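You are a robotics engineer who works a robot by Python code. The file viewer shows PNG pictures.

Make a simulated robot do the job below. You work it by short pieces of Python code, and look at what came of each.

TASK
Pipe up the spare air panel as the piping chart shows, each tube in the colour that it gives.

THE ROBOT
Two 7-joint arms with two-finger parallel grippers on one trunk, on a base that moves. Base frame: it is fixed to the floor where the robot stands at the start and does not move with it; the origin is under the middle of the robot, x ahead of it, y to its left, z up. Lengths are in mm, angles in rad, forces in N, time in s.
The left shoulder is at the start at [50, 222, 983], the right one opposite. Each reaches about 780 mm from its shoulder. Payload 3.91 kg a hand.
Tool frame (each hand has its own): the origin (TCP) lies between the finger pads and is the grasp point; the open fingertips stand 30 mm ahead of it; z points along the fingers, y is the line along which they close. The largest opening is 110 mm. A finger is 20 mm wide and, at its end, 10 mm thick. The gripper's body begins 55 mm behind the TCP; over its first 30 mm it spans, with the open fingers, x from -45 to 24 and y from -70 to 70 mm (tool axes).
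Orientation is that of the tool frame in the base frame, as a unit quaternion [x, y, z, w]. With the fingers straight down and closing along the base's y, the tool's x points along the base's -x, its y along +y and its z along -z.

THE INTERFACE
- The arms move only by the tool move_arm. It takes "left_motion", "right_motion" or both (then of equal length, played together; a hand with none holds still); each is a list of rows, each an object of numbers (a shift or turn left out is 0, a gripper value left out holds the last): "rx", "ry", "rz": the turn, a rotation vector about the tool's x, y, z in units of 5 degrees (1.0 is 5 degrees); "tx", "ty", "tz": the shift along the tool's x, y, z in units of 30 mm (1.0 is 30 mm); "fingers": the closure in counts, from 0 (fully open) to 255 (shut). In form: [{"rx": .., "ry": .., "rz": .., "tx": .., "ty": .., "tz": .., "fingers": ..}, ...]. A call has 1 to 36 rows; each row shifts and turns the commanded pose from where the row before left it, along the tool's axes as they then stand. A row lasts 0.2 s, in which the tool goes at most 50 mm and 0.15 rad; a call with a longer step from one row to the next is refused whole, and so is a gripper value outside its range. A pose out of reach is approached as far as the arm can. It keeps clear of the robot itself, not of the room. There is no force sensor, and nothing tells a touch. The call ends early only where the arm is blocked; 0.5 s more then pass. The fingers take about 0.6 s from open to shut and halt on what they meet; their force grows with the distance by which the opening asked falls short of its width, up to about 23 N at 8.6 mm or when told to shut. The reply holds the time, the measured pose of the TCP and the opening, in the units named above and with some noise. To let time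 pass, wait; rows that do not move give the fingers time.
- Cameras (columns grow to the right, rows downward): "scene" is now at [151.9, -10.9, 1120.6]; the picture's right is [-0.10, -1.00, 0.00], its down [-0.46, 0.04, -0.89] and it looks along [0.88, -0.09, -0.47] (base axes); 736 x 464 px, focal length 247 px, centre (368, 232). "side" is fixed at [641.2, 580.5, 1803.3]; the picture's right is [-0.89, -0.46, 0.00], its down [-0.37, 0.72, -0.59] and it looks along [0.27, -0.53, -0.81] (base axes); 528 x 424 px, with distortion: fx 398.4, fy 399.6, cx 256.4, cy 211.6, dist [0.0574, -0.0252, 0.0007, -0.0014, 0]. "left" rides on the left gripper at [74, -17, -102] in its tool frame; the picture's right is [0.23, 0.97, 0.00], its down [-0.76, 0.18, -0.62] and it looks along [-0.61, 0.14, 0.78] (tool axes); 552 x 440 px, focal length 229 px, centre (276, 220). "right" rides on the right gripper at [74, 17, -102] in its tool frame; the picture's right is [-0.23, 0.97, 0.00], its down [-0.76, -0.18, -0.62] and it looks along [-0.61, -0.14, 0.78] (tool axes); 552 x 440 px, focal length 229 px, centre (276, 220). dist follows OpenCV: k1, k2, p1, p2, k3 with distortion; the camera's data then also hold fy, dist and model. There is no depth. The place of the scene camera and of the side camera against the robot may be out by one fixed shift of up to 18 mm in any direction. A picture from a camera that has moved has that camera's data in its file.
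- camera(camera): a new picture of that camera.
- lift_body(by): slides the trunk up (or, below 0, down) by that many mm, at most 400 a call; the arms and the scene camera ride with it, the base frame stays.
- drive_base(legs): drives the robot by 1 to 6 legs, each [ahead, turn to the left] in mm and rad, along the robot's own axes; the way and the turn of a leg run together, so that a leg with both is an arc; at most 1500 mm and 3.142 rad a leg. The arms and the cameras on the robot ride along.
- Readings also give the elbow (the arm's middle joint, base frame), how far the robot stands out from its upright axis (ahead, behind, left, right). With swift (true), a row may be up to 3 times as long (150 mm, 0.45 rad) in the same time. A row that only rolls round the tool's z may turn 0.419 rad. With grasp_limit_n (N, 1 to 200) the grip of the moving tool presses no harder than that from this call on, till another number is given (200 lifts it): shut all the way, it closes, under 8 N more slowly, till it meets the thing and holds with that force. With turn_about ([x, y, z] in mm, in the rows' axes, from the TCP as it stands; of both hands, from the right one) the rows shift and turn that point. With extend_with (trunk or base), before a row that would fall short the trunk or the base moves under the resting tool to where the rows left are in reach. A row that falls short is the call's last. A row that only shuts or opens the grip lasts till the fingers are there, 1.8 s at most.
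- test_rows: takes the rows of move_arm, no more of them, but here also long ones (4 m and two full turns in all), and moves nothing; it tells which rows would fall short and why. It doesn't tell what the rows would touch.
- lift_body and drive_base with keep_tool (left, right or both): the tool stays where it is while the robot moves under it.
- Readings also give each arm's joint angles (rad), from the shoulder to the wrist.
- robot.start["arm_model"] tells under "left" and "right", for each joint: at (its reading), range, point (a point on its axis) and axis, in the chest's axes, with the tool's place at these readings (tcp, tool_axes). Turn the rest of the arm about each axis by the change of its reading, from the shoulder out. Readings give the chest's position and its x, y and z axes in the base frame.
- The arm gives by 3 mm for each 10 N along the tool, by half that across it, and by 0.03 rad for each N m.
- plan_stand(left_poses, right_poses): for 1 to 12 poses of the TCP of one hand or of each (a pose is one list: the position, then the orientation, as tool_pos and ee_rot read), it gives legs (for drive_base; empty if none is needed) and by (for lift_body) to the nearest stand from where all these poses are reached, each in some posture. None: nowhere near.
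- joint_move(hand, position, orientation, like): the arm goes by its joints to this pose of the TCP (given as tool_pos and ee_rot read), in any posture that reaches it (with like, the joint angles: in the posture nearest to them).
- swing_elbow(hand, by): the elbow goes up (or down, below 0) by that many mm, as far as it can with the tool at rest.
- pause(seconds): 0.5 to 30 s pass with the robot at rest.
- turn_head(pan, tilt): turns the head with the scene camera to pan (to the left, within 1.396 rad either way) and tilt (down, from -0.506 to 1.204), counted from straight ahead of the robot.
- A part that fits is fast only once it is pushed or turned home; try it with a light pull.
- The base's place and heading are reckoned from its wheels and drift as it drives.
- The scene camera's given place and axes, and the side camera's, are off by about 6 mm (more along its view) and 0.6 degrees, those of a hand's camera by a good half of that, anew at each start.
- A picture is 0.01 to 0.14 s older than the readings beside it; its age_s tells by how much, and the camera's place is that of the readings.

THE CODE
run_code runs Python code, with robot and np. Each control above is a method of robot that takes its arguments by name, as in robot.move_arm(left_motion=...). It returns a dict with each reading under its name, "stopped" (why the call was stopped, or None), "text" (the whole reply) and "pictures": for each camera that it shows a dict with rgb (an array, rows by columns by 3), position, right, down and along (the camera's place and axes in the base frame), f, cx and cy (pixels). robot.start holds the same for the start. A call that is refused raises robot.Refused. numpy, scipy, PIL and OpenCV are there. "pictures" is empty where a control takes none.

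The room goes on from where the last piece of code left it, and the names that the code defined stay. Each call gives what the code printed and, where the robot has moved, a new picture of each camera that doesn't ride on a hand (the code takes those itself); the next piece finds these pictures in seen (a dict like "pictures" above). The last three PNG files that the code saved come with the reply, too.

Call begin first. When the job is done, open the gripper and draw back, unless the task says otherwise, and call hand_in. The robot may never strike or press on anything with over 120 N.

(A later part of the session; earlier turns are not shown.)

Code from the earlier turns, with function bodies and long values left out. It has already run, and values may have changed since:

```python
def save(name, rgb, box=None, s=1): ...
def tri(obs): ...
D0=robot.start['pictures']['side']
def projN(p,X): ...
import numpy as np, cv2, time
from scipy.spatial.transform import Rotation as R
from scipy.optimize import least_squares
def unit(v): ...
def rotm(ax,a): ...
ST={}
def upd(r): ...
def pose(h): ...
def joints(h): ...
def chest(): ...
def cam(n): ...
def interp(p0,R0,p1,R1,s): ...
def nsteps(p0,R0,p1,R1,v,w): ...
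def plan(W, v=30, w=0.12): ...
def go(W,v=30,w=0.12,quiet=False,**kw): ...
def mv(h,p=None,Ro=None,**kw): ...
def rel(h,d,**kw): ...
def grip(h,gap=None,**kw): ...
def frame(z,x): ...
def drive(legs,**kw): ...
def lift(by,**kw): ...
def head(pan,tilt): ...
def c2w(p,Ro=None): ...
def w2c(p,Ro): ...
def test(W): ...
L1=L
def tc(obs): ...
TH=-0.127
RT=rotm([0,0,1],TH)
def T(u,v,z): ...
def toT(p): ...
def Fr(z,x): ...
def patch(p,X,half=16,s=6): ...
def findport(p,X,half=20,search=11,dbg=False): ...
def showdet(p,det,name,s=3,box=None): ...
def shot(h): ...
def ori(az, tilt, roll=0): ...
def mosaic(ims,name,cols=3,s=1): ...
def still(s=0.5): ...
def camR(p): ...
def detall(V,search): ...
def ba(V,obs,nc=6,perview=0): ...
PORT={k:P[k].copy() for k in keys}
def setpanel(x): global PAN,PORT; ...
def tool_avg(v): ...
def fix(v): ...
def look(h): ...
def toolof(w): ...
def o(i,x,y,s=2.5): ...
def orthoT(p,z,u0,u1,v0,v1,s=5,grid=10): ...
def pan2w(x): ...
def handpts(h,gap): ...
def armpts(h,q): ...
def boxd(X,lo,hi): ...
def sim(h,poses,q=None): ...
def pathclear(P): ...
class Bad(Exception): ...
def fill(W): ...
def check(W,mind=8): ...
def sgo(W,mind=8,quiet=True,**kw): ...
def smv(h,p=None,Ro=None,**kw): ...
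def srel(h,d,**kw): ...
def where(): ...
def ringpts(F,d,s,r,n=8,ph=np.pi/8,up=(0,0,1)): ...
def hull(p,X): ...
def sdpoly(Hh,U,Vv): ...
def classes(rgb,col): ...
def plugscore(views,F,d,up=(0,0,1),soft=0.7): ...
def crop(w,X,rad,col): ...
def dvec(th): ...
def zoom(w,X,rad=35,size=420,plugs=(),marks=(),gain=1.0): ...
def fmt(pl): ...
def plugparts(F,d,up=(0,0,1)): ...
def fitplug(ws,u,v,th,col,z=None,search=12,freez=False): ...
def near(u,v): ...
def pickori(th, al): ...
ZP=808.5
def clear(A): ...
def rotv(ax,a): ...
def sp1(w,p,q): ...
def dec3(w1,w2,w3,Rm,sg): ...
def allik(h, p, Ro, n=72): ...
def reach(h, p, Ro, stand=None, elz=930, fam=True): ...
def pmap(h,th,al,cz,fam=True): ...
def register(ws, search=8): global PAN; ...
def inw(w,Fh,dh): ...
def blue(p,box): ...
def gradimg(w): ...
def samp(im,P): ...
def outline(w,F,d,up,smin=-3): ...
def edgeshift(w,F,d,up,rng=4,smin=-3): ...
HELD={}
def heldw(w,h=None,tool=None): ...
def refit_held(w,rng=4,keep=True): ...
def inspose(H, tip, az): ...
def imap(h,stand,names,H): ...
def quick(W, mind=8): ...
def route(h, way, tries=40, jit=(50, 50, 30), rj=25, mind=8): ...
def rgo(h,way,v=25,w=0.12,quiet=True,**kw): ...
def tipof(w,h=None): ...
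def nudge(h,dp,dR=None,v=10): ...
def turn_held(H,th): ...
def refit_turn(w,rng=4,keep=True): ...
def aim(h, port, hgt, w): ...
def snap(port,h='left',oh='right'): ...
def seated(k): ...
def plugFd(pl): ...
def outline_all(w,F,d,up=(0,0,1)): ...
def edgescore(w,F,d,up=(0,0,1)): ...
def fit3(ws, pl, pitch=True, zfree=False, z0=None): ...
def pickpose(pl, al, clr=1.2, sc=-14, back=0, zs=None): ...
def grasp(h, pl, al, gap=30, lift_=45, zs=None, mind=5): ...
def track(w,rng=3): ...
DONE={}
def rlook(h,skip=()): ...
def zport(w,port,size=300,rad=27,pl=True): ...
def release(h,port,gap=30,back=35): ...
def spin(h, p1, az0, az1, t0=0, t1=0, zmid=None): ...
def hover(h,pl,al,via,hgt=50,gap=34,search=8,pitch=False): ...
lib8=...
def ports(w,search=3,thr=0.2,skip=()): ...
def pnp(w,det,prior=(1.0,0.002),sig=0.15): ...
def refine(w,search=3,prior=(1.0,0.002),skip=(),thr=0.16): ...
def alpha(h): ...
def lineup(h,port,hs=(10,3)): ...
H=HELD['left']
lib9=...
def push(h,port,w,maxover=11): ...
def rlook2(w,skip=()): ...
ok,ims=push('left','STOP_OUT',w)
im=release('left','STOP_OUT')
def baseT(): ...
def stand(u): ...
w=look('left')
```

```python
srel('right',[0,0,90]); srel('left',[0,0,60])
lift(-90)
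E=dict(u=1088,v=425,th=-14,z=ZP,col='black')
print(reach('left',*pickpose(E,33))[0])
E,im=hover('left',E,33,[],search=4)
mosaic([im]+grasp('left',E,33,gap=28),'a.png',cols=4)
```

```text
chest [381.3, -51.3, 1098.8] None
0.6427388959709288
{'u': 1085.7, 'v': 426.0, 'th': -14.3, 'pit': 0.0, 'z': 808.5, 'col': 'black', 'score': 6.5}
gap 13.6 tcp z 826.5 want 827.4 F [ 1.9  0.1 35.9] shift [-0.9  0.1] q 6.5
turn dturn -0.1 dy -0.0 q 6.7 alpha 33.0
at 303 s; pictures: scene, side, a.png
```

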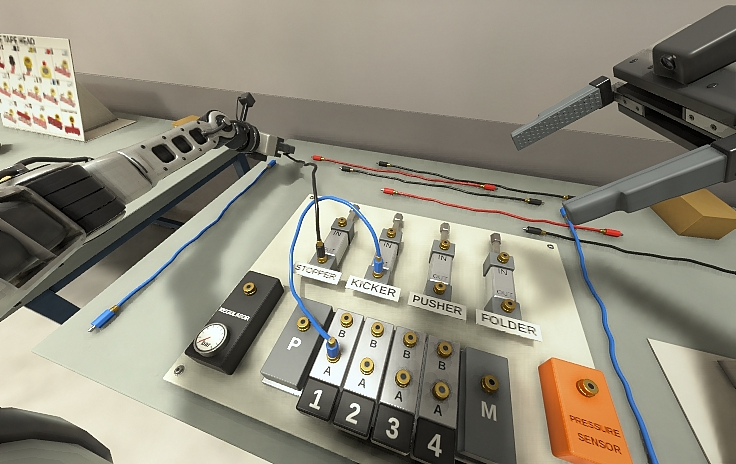

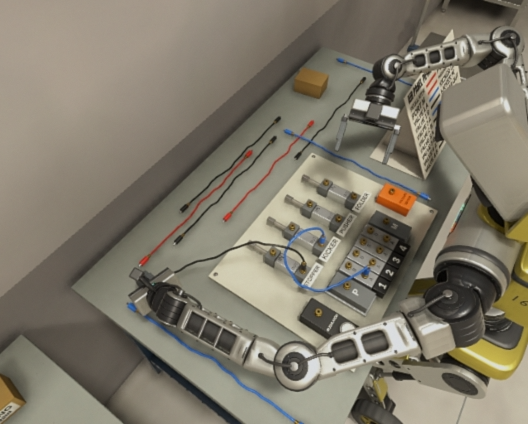

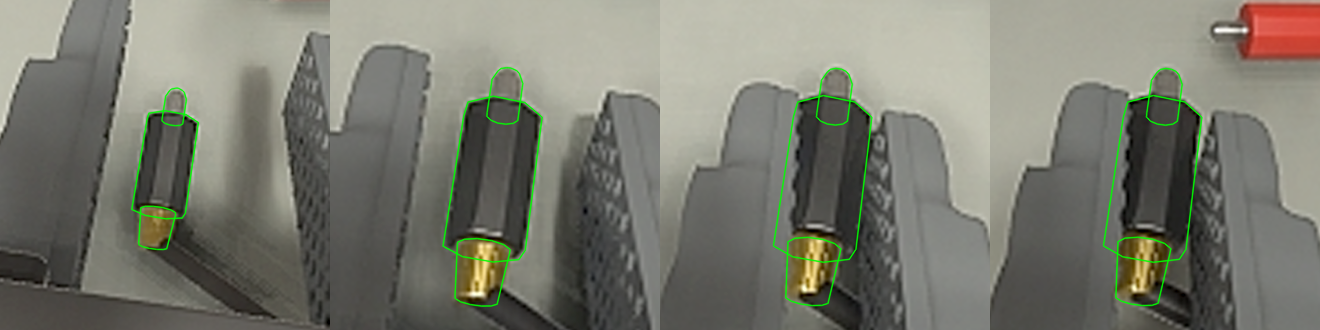

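```python
srel('left',[-90,-30,50]); lift(85); srel('right',[-20,-60,-30])
H=HELD['left']; ph,Rh=inspose(H,PORT['3B']+[0,0,40],160)
print(reach('left',ph,Rh)[0],reach('left',*inspose(H,PORT['3B'],160))[0])
rgo('left',[(T(960,220,1040),ori(170,-25),1),(T(880,40,1050),ori(165,0),1),(T(750,-10,1010),ori(160,25),1),(ph,Rh,0)],quiet=False,v=20,jit=(25,25,15),rj=10); still(1.5)
head(0.1,0.9)
w=rlook('left'); print(track(w),list(w['det']),w['pnp'][:3])
save('a.png',w['rgb'],(0,0,552,300),2)
```

```text
chest [382.0, -51.2, 1184.1] None
0.5051840985425917 0.49841365813312116
left at [669.9 -91.7 944.8] err [-0.2 -3.2 -1.7] ang 0.1 gap 13.7 q [1.45, 0.15, -1.7, 1.62, -1.18, 1.68, 1.14]
dturn -2.9 dy -0.1 q 5.1 alpha 30.0 ['M', '1B', '2A', '2B', '3A', '3B', '4A', '4B'] [ 1.   1.  -0.7]
at 317 s; pictures: scene, side, a.png
```

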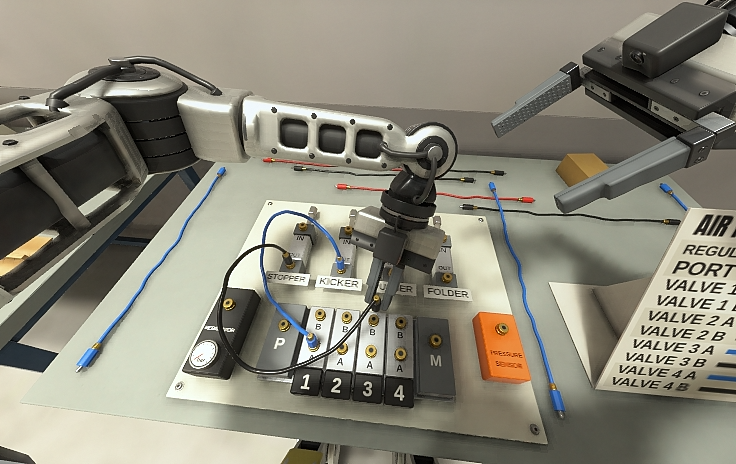

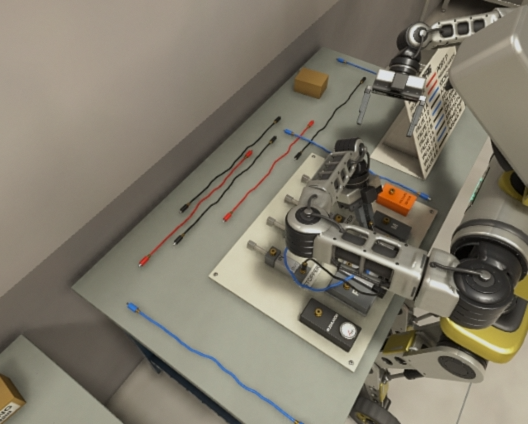

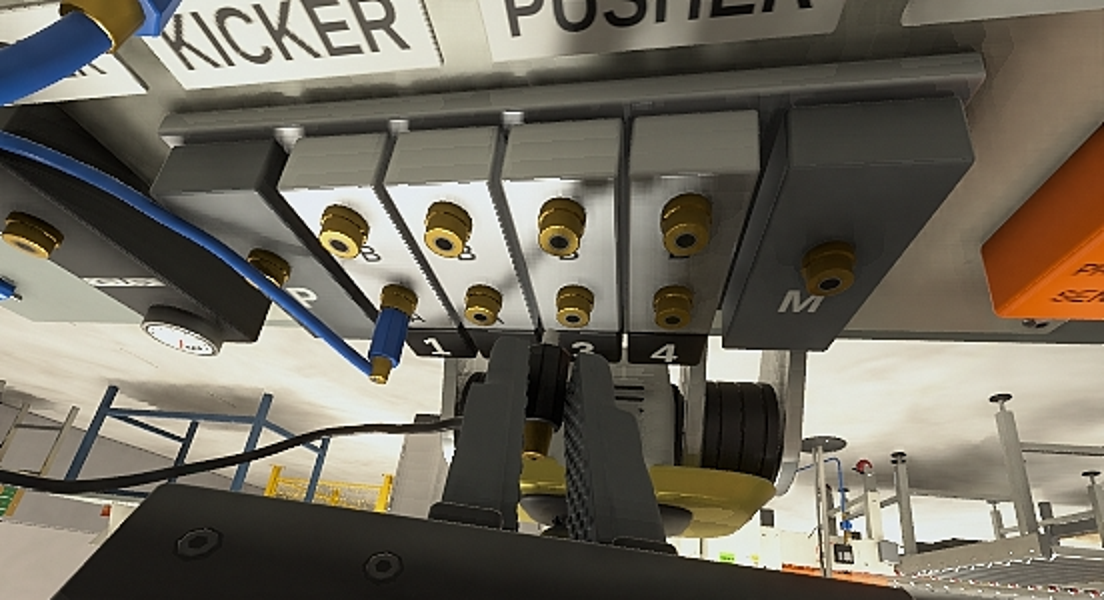

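```python
H=HELD['left']; turn_held(H,np.radians(33-alpha('left'))); H['F'][1]=0.1
w=lineup('left','3B')
ok,ims=push('left','3B',w); print(ok)
if ok: ims.append(release('left','3B'))
mosaic(ims,'a.png',cols=len(ims))
```

```text
hover [ 0.5  0.7 10. ] seen turn [-0.6  0. ] ports 7 True pnp [ 0.8  1.  -0.5]
hover [0.4 0.6 4. ] seen turn [-0.7 -0.1] ports 7 True pnp [ 0.3 -0.1 -0.9]
-6 [ 0.8 -0.3 -4. ] 5 | -11 [ 0.8 -0.4 -8.3] 5 | -15 [ 0.8 -0.4 -9.3] 5 | press [ 0.8 -0.4 -9.3] 5 | pull [ 1.  -0.4 -9.2] 5 | gap 13.7
True
at 329 s; pictures: scene, side, a.png
```

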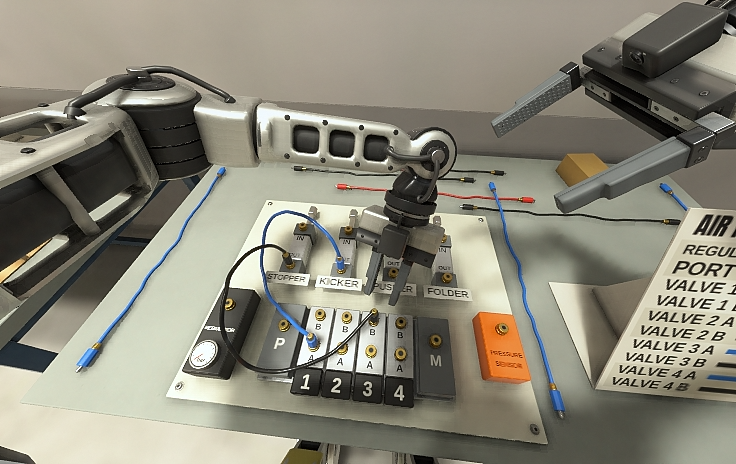

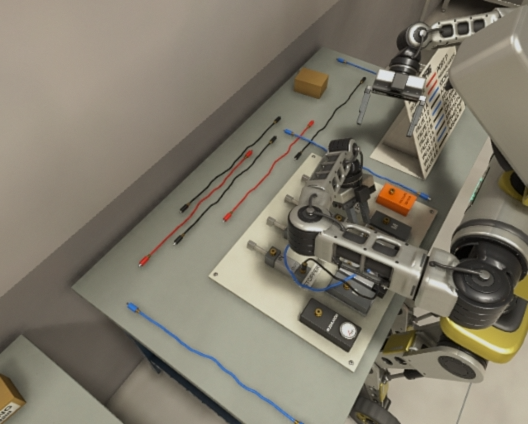

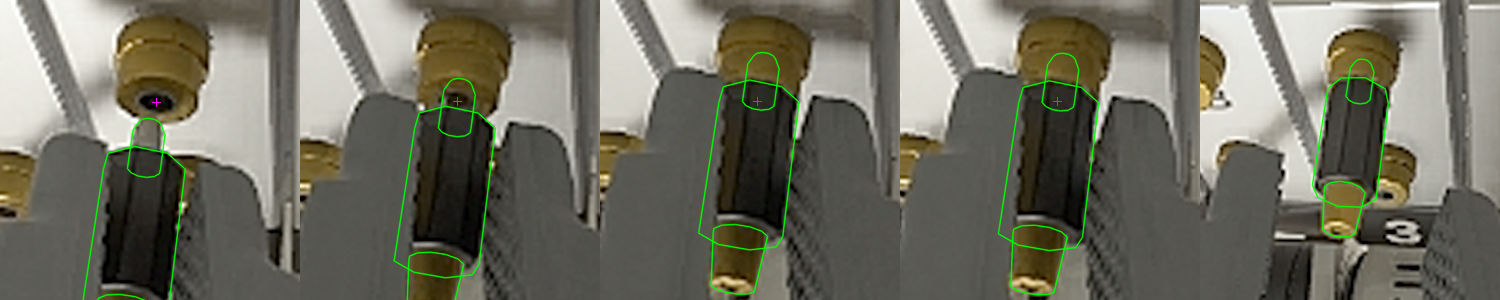

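```python
srel('left',[10,0,130])
rgo('left',[(T(860,60,1080),ori(180,-20),1),(T(980,60,1050),ori(180,-30),0)]); grip('left',110); still(); wl=look('left')
head(-0.15,0.6); Sx=cam('scene')
Da=dict(D0); Db=dict(D0); Db['position']=np.array(D0['position'])-[0,0,85]
X,res=tri([(Da,463,205),(Db,487,175)]); print('led',toT(X)-toT([381.3,-51.3,1098.8]),res)
save('a.png',orthoT(wl,ZP,940,1260,-500,500,1.4,grid=50))
```

```text
led [118.   79.3 118.7] [1.9 1.9]
at 336 s; pictures: scene, side, a.png
```

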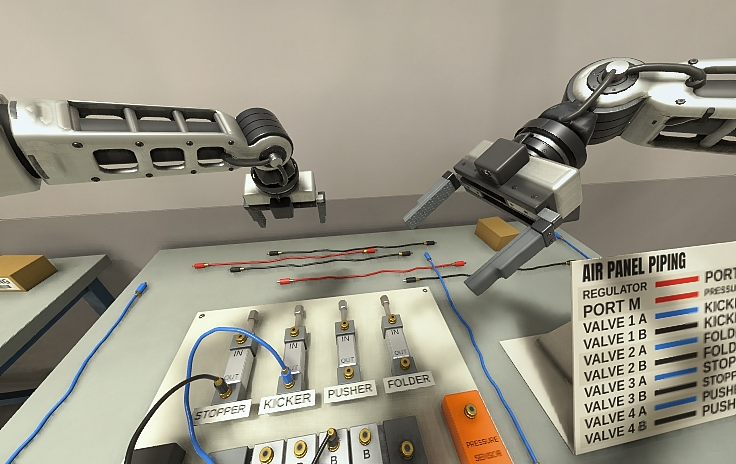

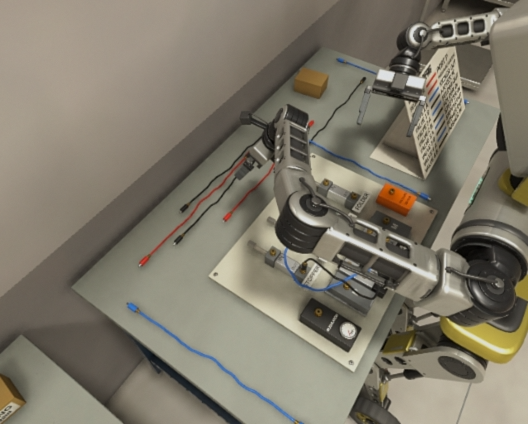

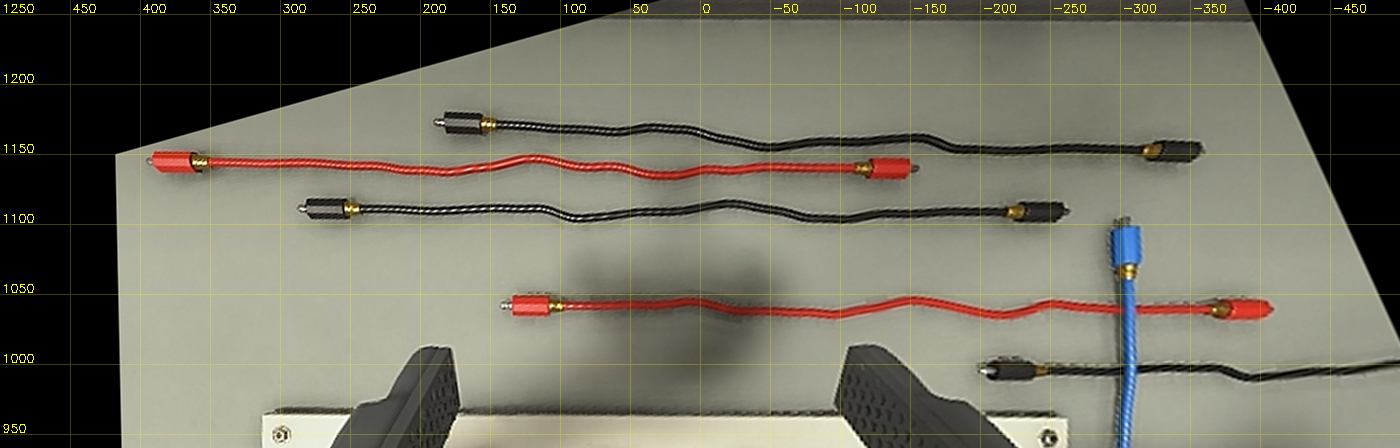

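```python
for st in [(440,-5,1100,0),(420,-5,1100,-0.3),(400,-5,1100,-0.5)]:
    print(st)
    for n,u,v in [('K2',1111,266),('R1',1145,375),('K1',1172,169),('R2',1042,121),('K3',996,-222)]:
        out=[]
        for th in (90,75,60,45,30):
            p,Ro=pickpose(dict(u=u,v=v,th=th,z=ZP),35); m,q=reach('left',p,Ro,stand=st)
            D=np.linalg.norm(p-190*Ro[:,2]-(T(*st[:3])+RT@rotm([0,0,1],st[3])@[50,222,0]))
            out.append('%d: %.2f D%d'%(th,m,D))
        print('  ',n,out)
w=L1
where()
```

```text
(440, -5, 1100, 0)
   K2 ['90: 0.00 D653', '75: 0.00 D610', '60: 0.52 D567', '45: 0.46 D529', '30: 0.34 D499']
   R1 ['90: 0.00 D675', '75: 0.00 D631', '60: 0.00 D591', '45: 0.47 D557', '30: 0.40 D535']
   K1 ['90: 0.00 D735', '75: 0.00 D692', '60: 0.00 D648', '45: 0.00 D607', '30: 0.43 D572']
   R2 ['90: 0.00 D635', '75: 0.00 D594', '60: 0.33 D551', '45: 0.47 D508', '30: 0.39 D470']
   K3 ['90: 0.00 D810', '75: 0.00 D779', '60: 0.00 D741', '45: 0.00 D699', '30: 0.00 D655']
(420, -5, 1100, -0.3)
   K2 ['90: 0.00 D608', '75: 0.49 D564', '60: 0.52 D522', '45: 0.40 D485', '30: 0.25 D457']
   R1 ['90: 0.00 D633', '75: 0.00 D589', '60: 0.54 D550', '45: 0.42 D518', '30: 0.32 D498']
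   K1 ['90: 0.00 D687', '75: 0.00 D644', '60: 0.00 D601', '45: 0.54 D560', '30: 0.44 D526']
   R2 ['90: 0.00 D587', '75: 0.29 D546', '60: 0.34 D503', '45: 0.41 D461', '30: 0.35 D424']
   K3 ['90: 0.00 D765', '75: 0.00 D734', '60: 0.00 D697', '45: 0.00 D656', '30: 0.00 D612']
(400, -5, 1100, -0.5)
   K2 ['90: 0.00 D588', '75: 0.47 D545', '60: 0.47 D503', '45: 0.35 D467', '30: 0.20 D441']
   R1 ['90: 0.00 D617', '75: 0.51 D574', '60: 0.57 D536', '45: 0.52 D506', '30: 0.31 D489']
   K1 ['90: 0.00 D664', '75: 0.00 D621', '60: 0.45 D578', '45: 0.50 D538', '30: 0.38 D505']
   R2 ['90: 0.26 D562', '75: 0.29 D520', '60: 0.32 D478', '45: 0.38 D436', '30: 0.30 D400']
   K3 ['90: 0.00 D734', '75: 0.00 D703', '60: 0.00 D666', '45: 0.00 D625', '30: 0.10 D582']
left [ 977.    60.1 1049.6] z [0.5, 0.0, -0.87] x [0.87, 0.0, 0.5] gap 110.2 q [1.82, 0.32, -1.84, 1.39, -1.78, 1.19, 1.15] elbow [ 717.4  294.1 1250.7]
right [ 735.2 -152.3 1144.5] z [-0.16, 0.75, -0.64] x [0.13, -0.63, -0.77] gap 109.9 q [2.28, 1.12, -2.12, 2.0, -0.47, 1.12, 1.94] elbow [ 548.4 -486.  1268.4]
at 336 s; pictures: none, as the robot has not moved
```

```python
def would(du=0,dh=0,dz=0):
    old=(ST['chest position'],ST['chest axes']); c,Rc=chest(); res={}
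    for s in (0.5,1):
        ST['chest position']=c+Rc[:,0]*du*s+[0,0,dz*s]; ST['chest axes']=(rotm([0,0,1],dh*s)@Rc).T
        for h in('left','right'):
            for k,v in clear(armpts(h,joints(h))).items(): res[h[0]+'_'+k]=min(res.get(h[0]+'_'+k,1e9),round(v))
    ST['chest position'],ST['chest axes']=old
    return {k:v for k,v in res.items() if v<80}
def sdrive(du=0,dh=0):
    t=would(du,dh)
    if t and min(t.values())<30: raise Bad('drive '+str(t))
    drive([[du,dh]]); print('stand',np.round(baseT(),3).tolist(),t)
def slift(dz):
    t=would(dz=dz)
    if t and min(t.values())<25: raise Bad('lift '+str(t))
    lift(dz)
srel('right',[-40,0,130])
rgo('left',[(T(880,300,1120),ori(200,-25),0)])
sdrive(17,0); sdrive(0,-0.35); slift(-85); still()
w=look('left'); register([w,look('right')],search=12)
where()
```

```text
base [390.5, -50.1, -0.134] stopped in leg 1: the robot was blocked (the scanner: something stands in the base's way); the commanded pose is now the measured one stands [539.0, 293.0, 534.0, 547.0]
stand [392.898, -0.054, -0.005] {}
base [383.8, -50.2, -0.159] stopped in leg 1: the robot was blocked (the scanner: something stands in the base's way); the commanded pose is now the measured one stands [539.0, 293.0, 534.0, 547.0]
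stand [386.265, -1.002, -0.03] {}
chest [386.3, -52.4, 1099.0] None
panel [611.   24.1 865.3] ang -0.1277 n [1, 1] res 0.06
left [ 897.2  287.1 1033.6] z [0.4, 0.13, -0.91] x [0.86, 0.28, 0.43] gap 110.2 q [2.06, 1.02, -1.84, 1.82, -1.69, 1.47, 1.13] elbow [ 608.6  456.3 1176.6]
right [ 693.9 -159.9 1190.6] z [-0.14, 0.75, -0.64] x [0.11, -0.63, -0.77] gap 109.9 q [2.52, 1.1, -1.97, 1.92, -0.31, 1.33, 2.2] elbow [ 517.1 -484.6 1219.7]
at 347 s; pictures: scene, side
```

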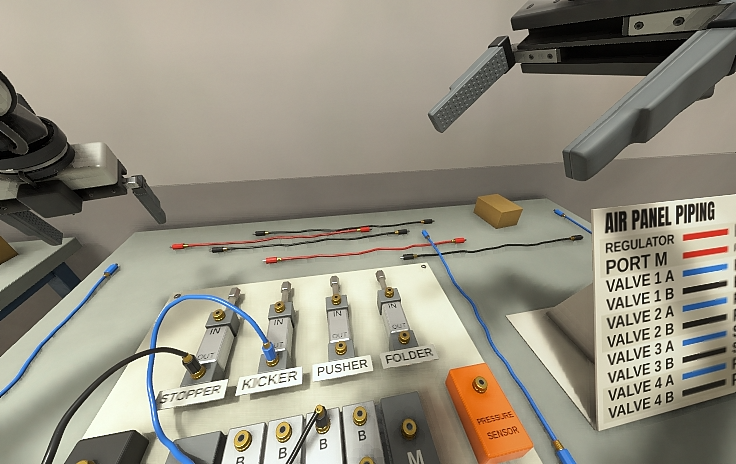

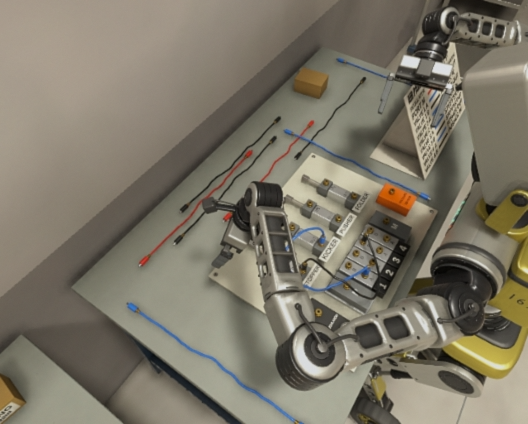

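```python
slift(60)
rgo('left',[(T(760,380,1060),ori(220,10),1),(T(560,380,960),ori(250,30),1),(T(500,330,900),ori(262,40),0)],jit=(40,40,20),rj=12); still()
w=look('left'); save('a.png',w['rgb'][::-1,::-1].copy(),(0,150,552,440),2.5); print(ST['stands out'],toT(w['position']))
```

```text
chest [386.5, -51.6, 1161.2] None
[395.0, 293.0, 509.0, 546.0] [503.4 452.1 932.1]
at 353 s; pictures: scene, side, a.png
```

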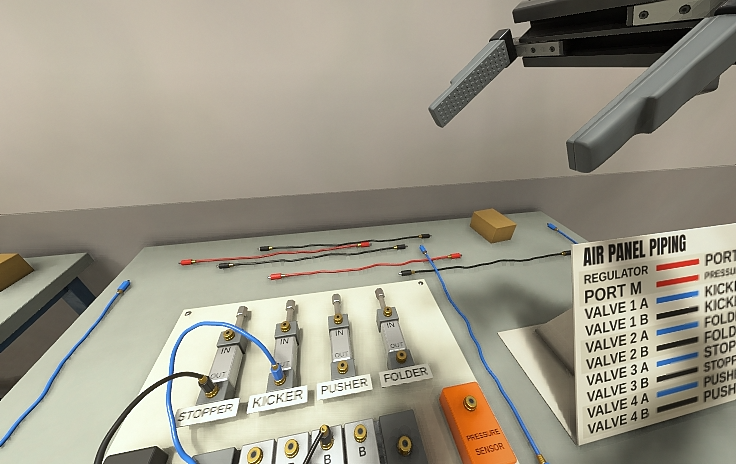

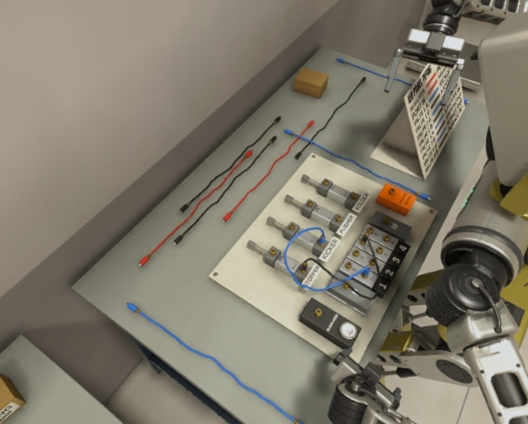

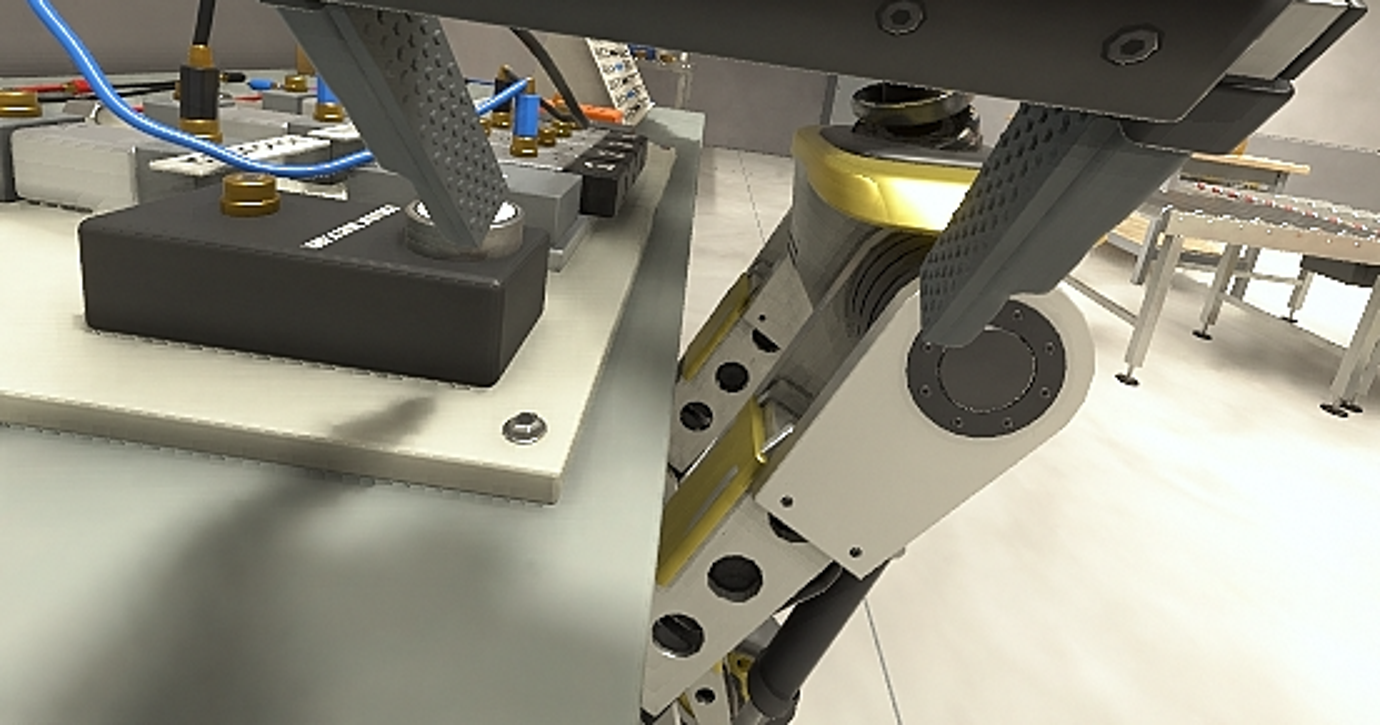

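```python
rgo('left',[(T(520,340,1000),ori(262,72),0)]); still()
w=look('left'); c=toT(chest()[0])
s=2.5; xs=np.arange(-100,260,1/s); zs=np.arange(60,-340,-1/s); Xg,Zg=np.meshgrid(xs,zs)
G=(c+np.stack([Xg,np.full_like(Xg,60),Zg],-1))@RT.T; a,b=projN(w,G)
im=cv2.remap(w['rgb'],a.astype(np.float32),b.astype(np.float32),cv2.INTER_CUBIC)
for x in range(-100,260,50): cv2.line(im,(int((x+100)*s),0),(int((x+100)*s),2000),(255,255,0),1); cv2.putText(im,str(x),(int((x+100)*s)+2,12),0,0.45,(255,255,0))
for z in range(50,-340,-50): cv2.line(im,(0,int((60-z)*s)),(2000,int((60-z)*s)),(255,255,0),1); cv2.putText(im,str(z),(2,int((60-z)*s)-2),0,0.45,(255,255,0))
save('a.png',im,None,0.8)
```

```text
at 355 s; pictures: scene, side, a.png
```

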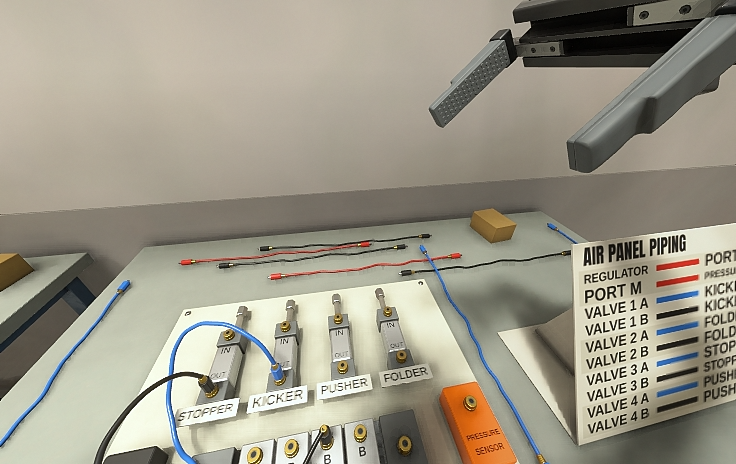

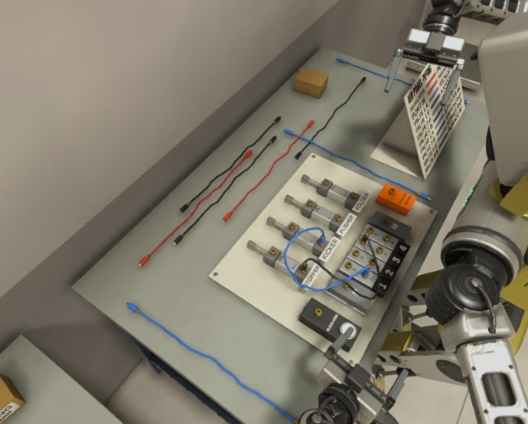

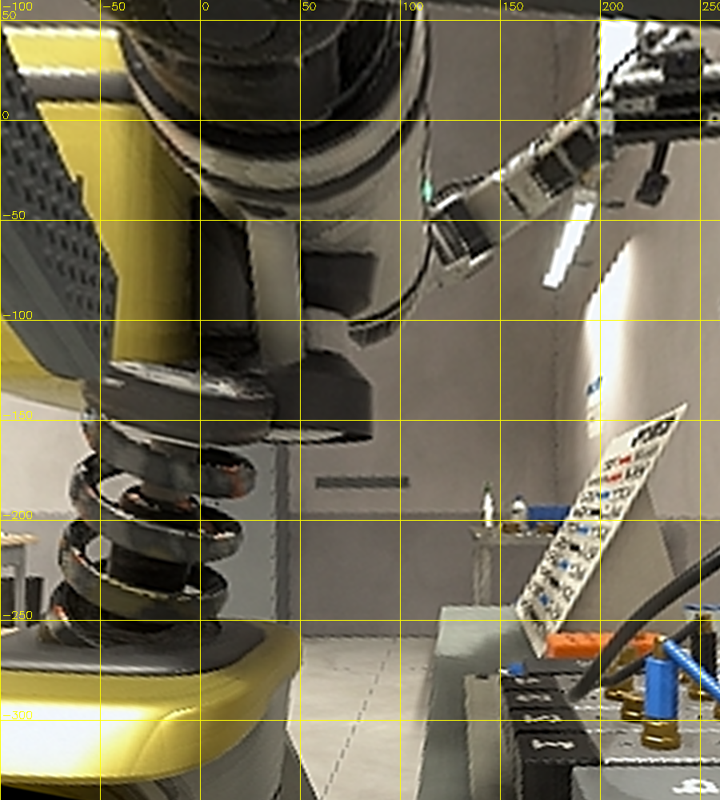

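```python
rgo('left',[(T(620,380,1040),ori(250,30),1),(T(850,320,1100),ori(225,-20),0)])
srel('right',[0,0,40])
slift(-105)
K2=dict(u=1111,v=266,th=90,z=ZP,col='black')
def skewed(pl,th): q=dict(pl); q['th']=th; return q
p,Ro=pickpose(skewed(K2,50),35); print(reach('left',p,Ro)[0])
grip('left',44)
rgo('left',[(T(1020,240,960),ori(228,-45),1),(p+[0,0,45],Ro,0)]); still(); w=look('left')
K2=fit3([w],fitplug([w],1111,266,90,'black',search=4),pitch=False); print(fmt(K2)); where()
mosaic([zoom(w,plugFd(K2)[0]-13*plugFd(K2)[1],plugs=[plugFd(K2)],size=400,gain=1.3,rad=60)],'a.png',cols=1)
```

```text
chest [386.5, -51.2, 1055.1] None
0.5388297996108351
{'u': 1111.2, 'v': 263.6, 'th': 89.8, 'pit': 0.0, 'z': 808.5, 'col': 'black', 'score': 6.4}
left [1100.9  252.4  872.9] z [0.53, 0.63, -0.57] x [0.37, 0.44, 0.82] gap 43.7 q [1.48, 0.22, -1.69, 0.69, -2.5, 1.32, 1.59] elbow [ 742.1  252.8 1026.1]
right [ 694.8 -162.1 1185. ] z [-0.14, 0.75, -0.64] x [0.11, -0.63, -0.77] gap 109.9 q [2.57, 1.04, -1.94, 1.82, -0.26, 1.41, 2.24] elbow [ 518.9 -476.8 1191.5]
at 366 s; pictures: scene, side, a.png
```

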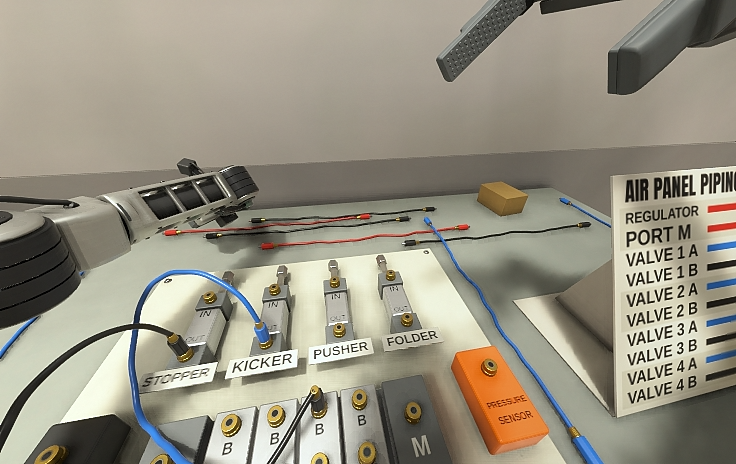

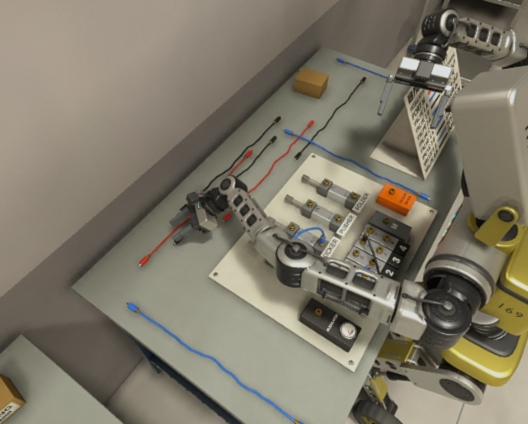

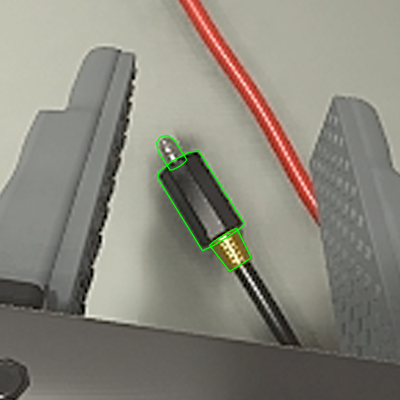

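```python
def skewgrasp(h,pl,th,al,gap=40,mind=5,clr=1.4):
    ps=skewed(pl,th); p,Ro=pickpose(ps,al,clr=clr); grip(h,gap); w=look(h); tp,tR=toolof(w); off=pose(h)[0]-tp
    smv(h,p+off+[0,0,10],Ro,v=15,mind=mind); still(); w1=look(h); tp,tR=toolof(w1)
    nudge(h,p-tp,Ro@tR.T,v=4); still(); w1=look(h)
    upd(robot.move_arm(**{h+'_motion':[{'fingers':float(255*(1-g/110))} for g in (gap-6,gap-11,gap-16,gap-21)]}))
    g=grip(h)[0]; still(1); w2=look(h); tp,tR=toolof(w2); F,d=plugFd(ps); Fh=tR.T@(F-tp); dh=tR.T@d
    HELD[h]=dict(F=np.array([Fh[0],0,Fh[2]]),d=unit([dh[0],0,dh[2]]),col=pl['col'])
    ds,q=refit_held(w2,rng=8); H=HELD[h]; H['piv']=H['F']-(14+ds[0])*H['d']
    print('gap',g,ST[h+'_finger_gap'],'tcp z %.1f'%tp[2],'want %.1f'%p[2],'F',H['F'],'shift',ds,'q %.1f'%q)
    return [zoom(w1,F-10*d,size=330,rad=35,gain=1.3),zoom(w2,F-10*d,size=330,rad=35,gain=1.3,plugs=[heldw(w2)])]
mosaic(skewgrasp('left',K2,50,35),'a.png',cols=2)
```

```text
gap 14.1 14.1 tcp z 829.9 want 828.3 F [ 2.1  0.4 40.5] shift [1.6 0.4] q 4.4
at 373 s; pictures: scene, side, a.png
```

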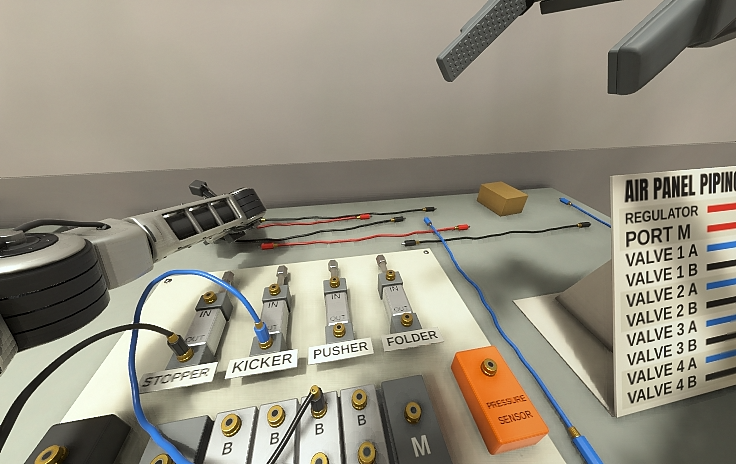

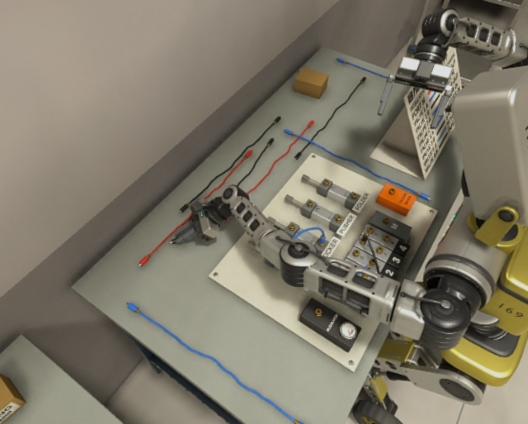

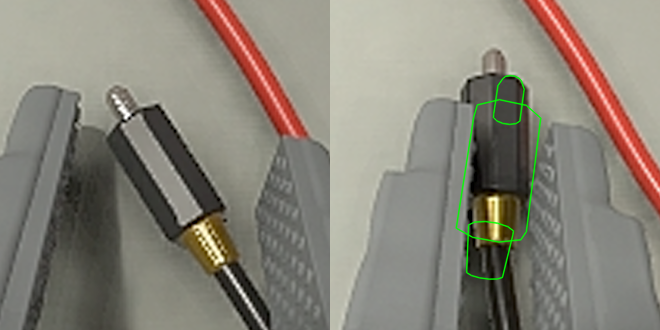

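```python
def carry_down(h,u,v,th,al,via=(),hg=30,gap=40,clr=2.0):
    p,Ro=pickpose(dict(u=u,v=v,th=th,z=ZP),al,clr=clr)
    nudge(h,np.array([0,0,hg]),v=12)
    rgo(h,list(via)+[(p+[0,0,hg],Ro,0)],v=18); still(); w=look(h); tp,tR=toolof(w); nudge(h,p-tp,v=8); grip(h,gap); HELD.pop(h,None); still()
    nudge(h,np.array([0,0,45.]),v=15); still(); return look(h)
w=carry_down('left',990,400,80,35)
save('a.png',orthoT(w,ZP,920,1080,320,480,3,grid=20))
```

```text
at 381 s; pictures: scene, side, a.png
```

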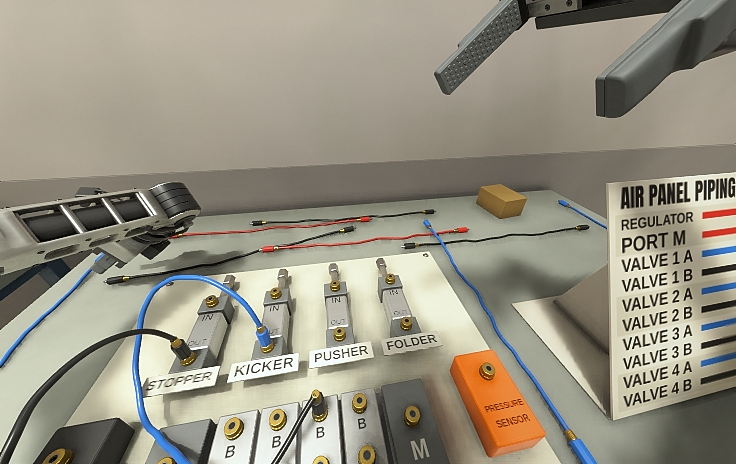

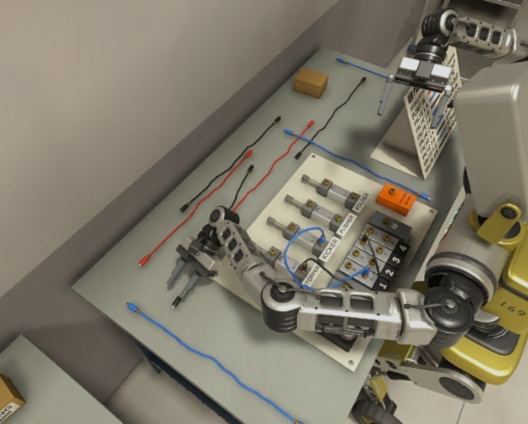

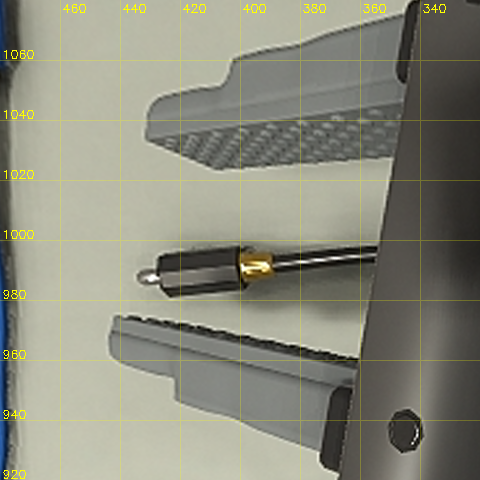

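```python
def grasp(h,pl,al,gap=30,lift_=45,zs=None,mind=5,th=None):
    sk=(lambda q:skewed(q,th)) if th is not None else (lambda q:q)
    p,Ro=pickpose(sk(pl),al,zs=zs); grip(h,gap); still(0.5)
    w=look(h); tp,tR=toolof(w); off=pose(h)[0]-tp
    smv(h,p+off+[0,0,8],Ro,v=15,mind=mind); still()
    w1=look(h); pl2=fit3([w1],pl,pitch=False) if not pl.get('pit') else pl
    dd=np.hypot(pl2['u']-pl['u'],pl2['v']-pl['v'])
    if dd>4: raise Bad('plug fit moved by %.1f'%dd)
    p,Ro=pickpose(sk(pl2),al,zs=zs); tp,tR=toolof(w1)
    nudge(h,p-tp,Ro@tR.T,v=4); still(); tp=toolof(look(h))[0]
    if tp[2]>p[2]+0.9: nudge(h,np.array([0,0,p[2]-tp[2]])); still()
    g=grip(h)[0]; still(); w2=look(h); tp,tR=toolof(w2)
    F,d=plugFd(sk(pl2)); Fh=tR.T@(F-tp); dh=tR.T@d
    HELD[h]=dict(F=np.array([Fh[0],0,Fh[2]]),d=unit([dh[0],0,dh[2]]),col=pl['col'])
    ds,q=refit_held(w2,rng=4 if th is None else 6); H=HELD[h]; H['piv']=H['F']-14*H['d']
    print('gap',g,'tcp z %.1f'%tp[2],'want %.1f'%p[2],'F',H['F'],'shift',ds,'q %.1f'%q)
    im=[zoom(w1,plugFd(pl2)[0]-10*d,size=300,rad=30,gain=1.3,plugs=[plugFd(pl2)]),zoom(w2,heldw(w2)[0]-10*heldw(w2)[1],size=300,rad=30,gain=1.3,plugs=[heldw(w2)])]
    if not 11<g<16: print('ODD GAP'); return im
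    nudge(h,np.array([0,0,lift_]),v=15); still(); w3=look(h); print('turn',track(w3))
    im.append(zoom(w3,heldw(w3)[0]-10*heldw(w3)[1],size=300,rad=30,gain=1.3,plugs=[heldw(w3)]))
    return im
E=fit3([w],fitplug([w],989,414,97,'black',search=4),pitch=False); print(fmt(E))
p,Ro=pickpose(skewed(E,92),35); print(reach('left',p,Ro)[0],np.linalg.norm(w2c(p,Ro)[0]-190*w2c(p,Ro)[1][:,2]-[50,222,0]))
smv('left',p+[0,0,40],Ro)
mosaic(grasp('left',E,35,th=92),'a.png')
```

```text
{'u': 989.5, 'v': 411.8, 'th': 95.9, 'pit': 0.0, 'z': 808.5, 'col': 'black', 'score': 6.4}
0.4010806388815995 563.9195956271956
gap 13.5 tcp z 826.8 want 828.1 F [ 1.6  0.  34.4] shift [-0.4  0. ] q 6.0
turn dturn -0.7 dy 0.0 q 6.5 alpha 34.1
at 388 s; pictures: scene, side, a.png
```

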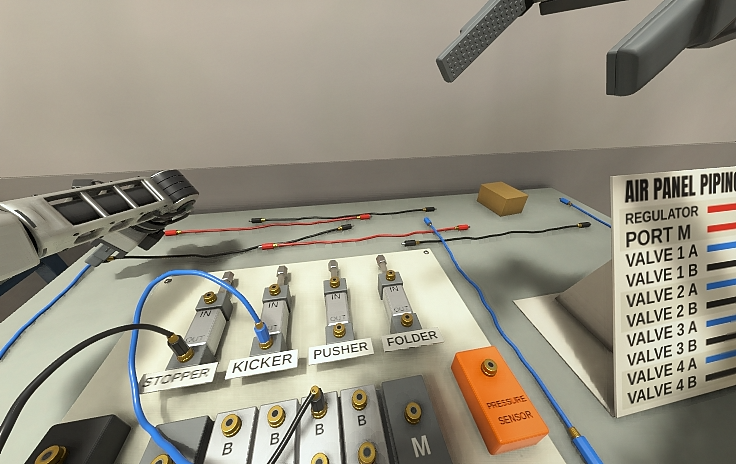

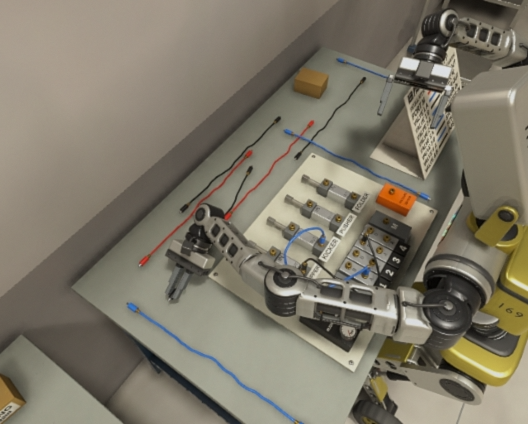

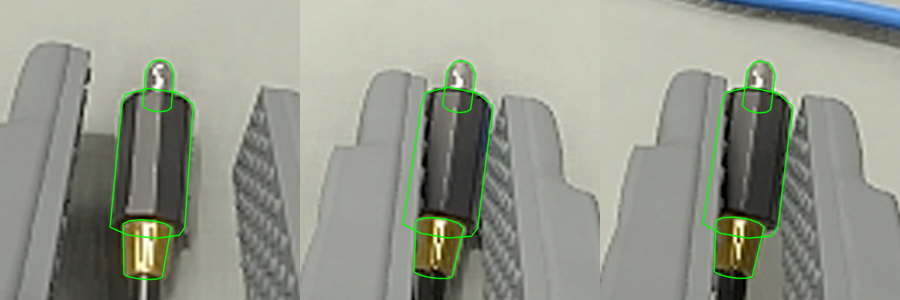

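```python
srel('left',[-20,-60,40]); slift(130)
rgo('left',[(T(930,180,1130),ori(265,-20),1),(T(840,60,1100),ori(265,10),0)],jit=(25,25,15),rj=10,v=22)
sdrive(-70,0.03)
H=HELD['left']; ph,Rh=inspose(H,PORT['1B']+[0,0,60],268); print(reach('left',ph,Rh)[0],reach('left',*inspose(H,PORT['1B'],268))[0])
rgo('left',[(ph+RT@[30,-30,40],Rh,1),(ph,Rh,0)],jit=(15,15,10),rj=8,v=18); still(1.5)
head(0.0,0.85)
w=look('left'); register([w]); w=rlook('left'); print(track(w),list(w['det']),w['pnp'][:3])
save('a.png',w['rgb'],(0,0,552,300),2)
```

```text
chest [385.8, -51.0, 1187.6] None
base [320.2, -45.9, -0.125] None stands [506.0, 293.0, 422.0, 538.0]
stand [322.823, -2.967, -0.002] {}
0.30258445364263453 0.3754686548602755
panel [610.6  25.1 865.3] ang -0.1312 n [4] res 0.04
dturn 0.9 dy -0.1 q 5.2 alpha 35.0 ['1B', '2A', '2B', '3A', '4A', 'KICK_IN', 'PUSH_OUT'] [-0.1 -0.3 -0.3]
at 404 s; pictures: scene, side, a.png
```

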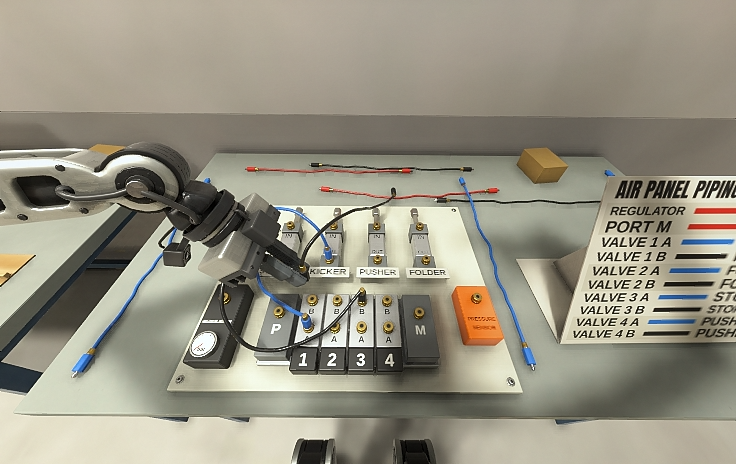

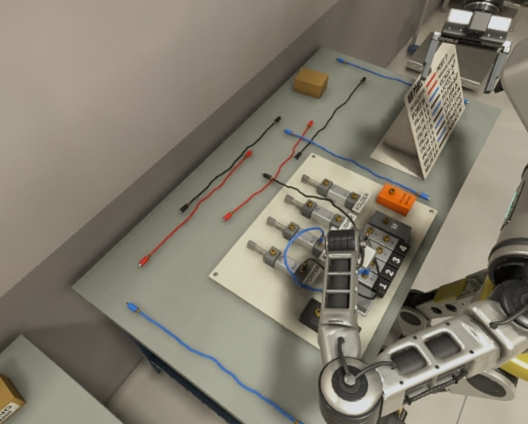

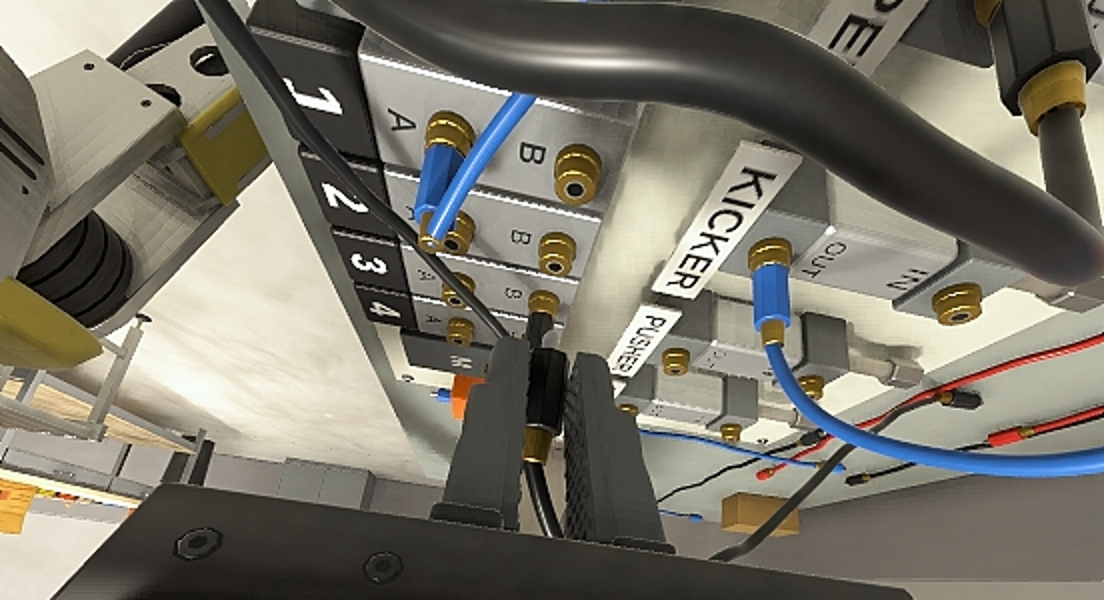

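```python
aim('left','1B',20,w); still(1); w=rlook('left'); print(track(w),list(w['det']),toT(tipof(w)-PORT['1B']))
mosaic([cv2.resize(w['rgb'][:280,86:506],(600,400),interpolation=cv2.INTER_CUBIC),np.pad(zport(w,'1B',400,35),((0,0),(0,200),(0,0)))],'a.png',cols=2)
```

```text
dturn -0.2 dy -0.1 q 5.8 alpha 34.8 ['P', '1B', 'KICK_IN'] [ 0.9  1.  20.8]
at 409 s; pictures: scene, side, a.png
```

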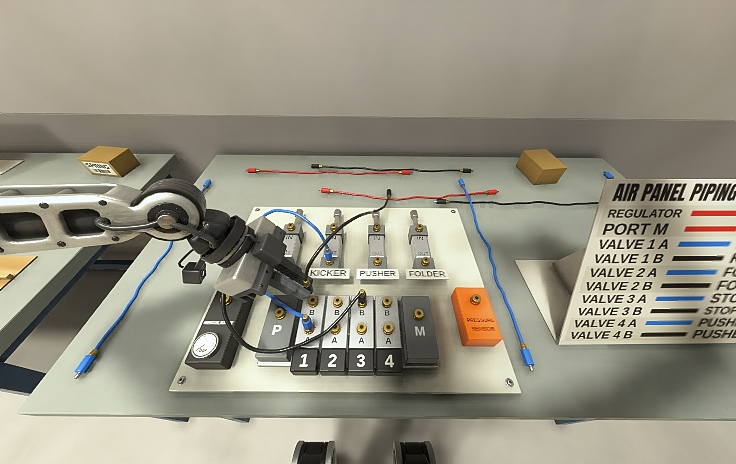

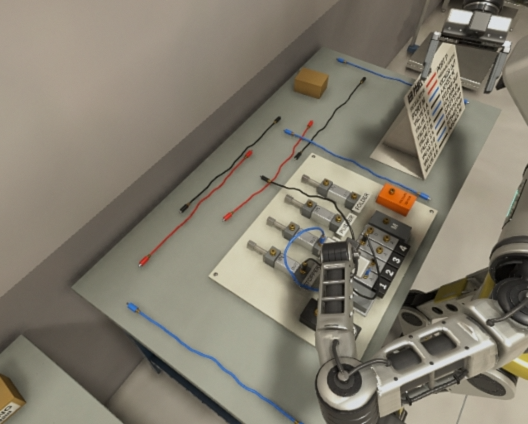

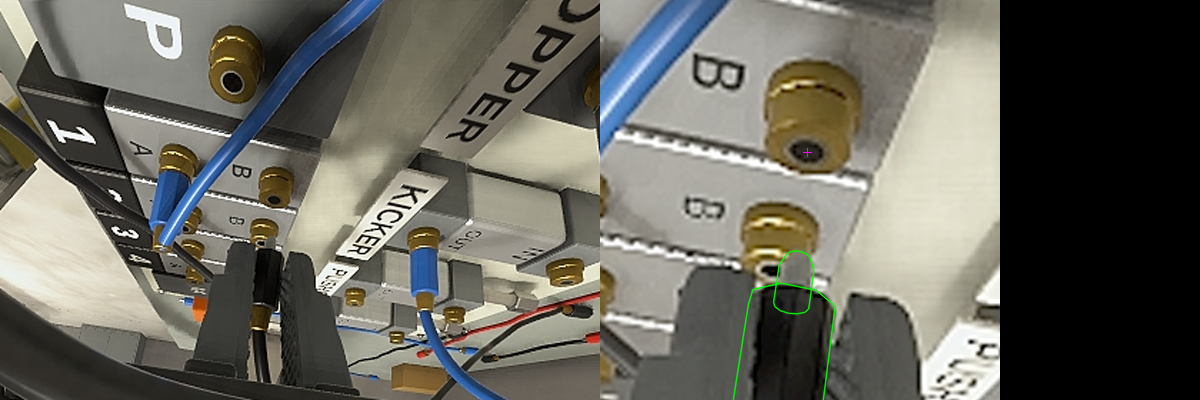

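```python
w=lineup('left','1B')
ok,ims=push('left','1B',w); print(ok)
if ok: ims.append(release('left','1B',back=25))
mosaic(ims,'a.png',cols=len(ims))
```

```text
hover [-0.3 -0.2  9.8] seen turn [0.2 1.3] ports 2 True pnp [-0.5  0.1 -0.5]
hover [0.5 0.1 3.1] seen turn [-0.3  0.1] ports 2 True pnp [-0.1  0.   0.1]
-6 [-0.3  0.2 -3.9] 2 | -11 [-0.5 -0.6 -9.4] 1 | -15 [-0.4  0.5 -9.6] 1 | press [ -0.6  -0.2 -10.1] 1 | pull [ -0.7  -0.2 -10. ] 1 | gap 13.7
True
at 425 s; pictures: scene, side, a.png
```

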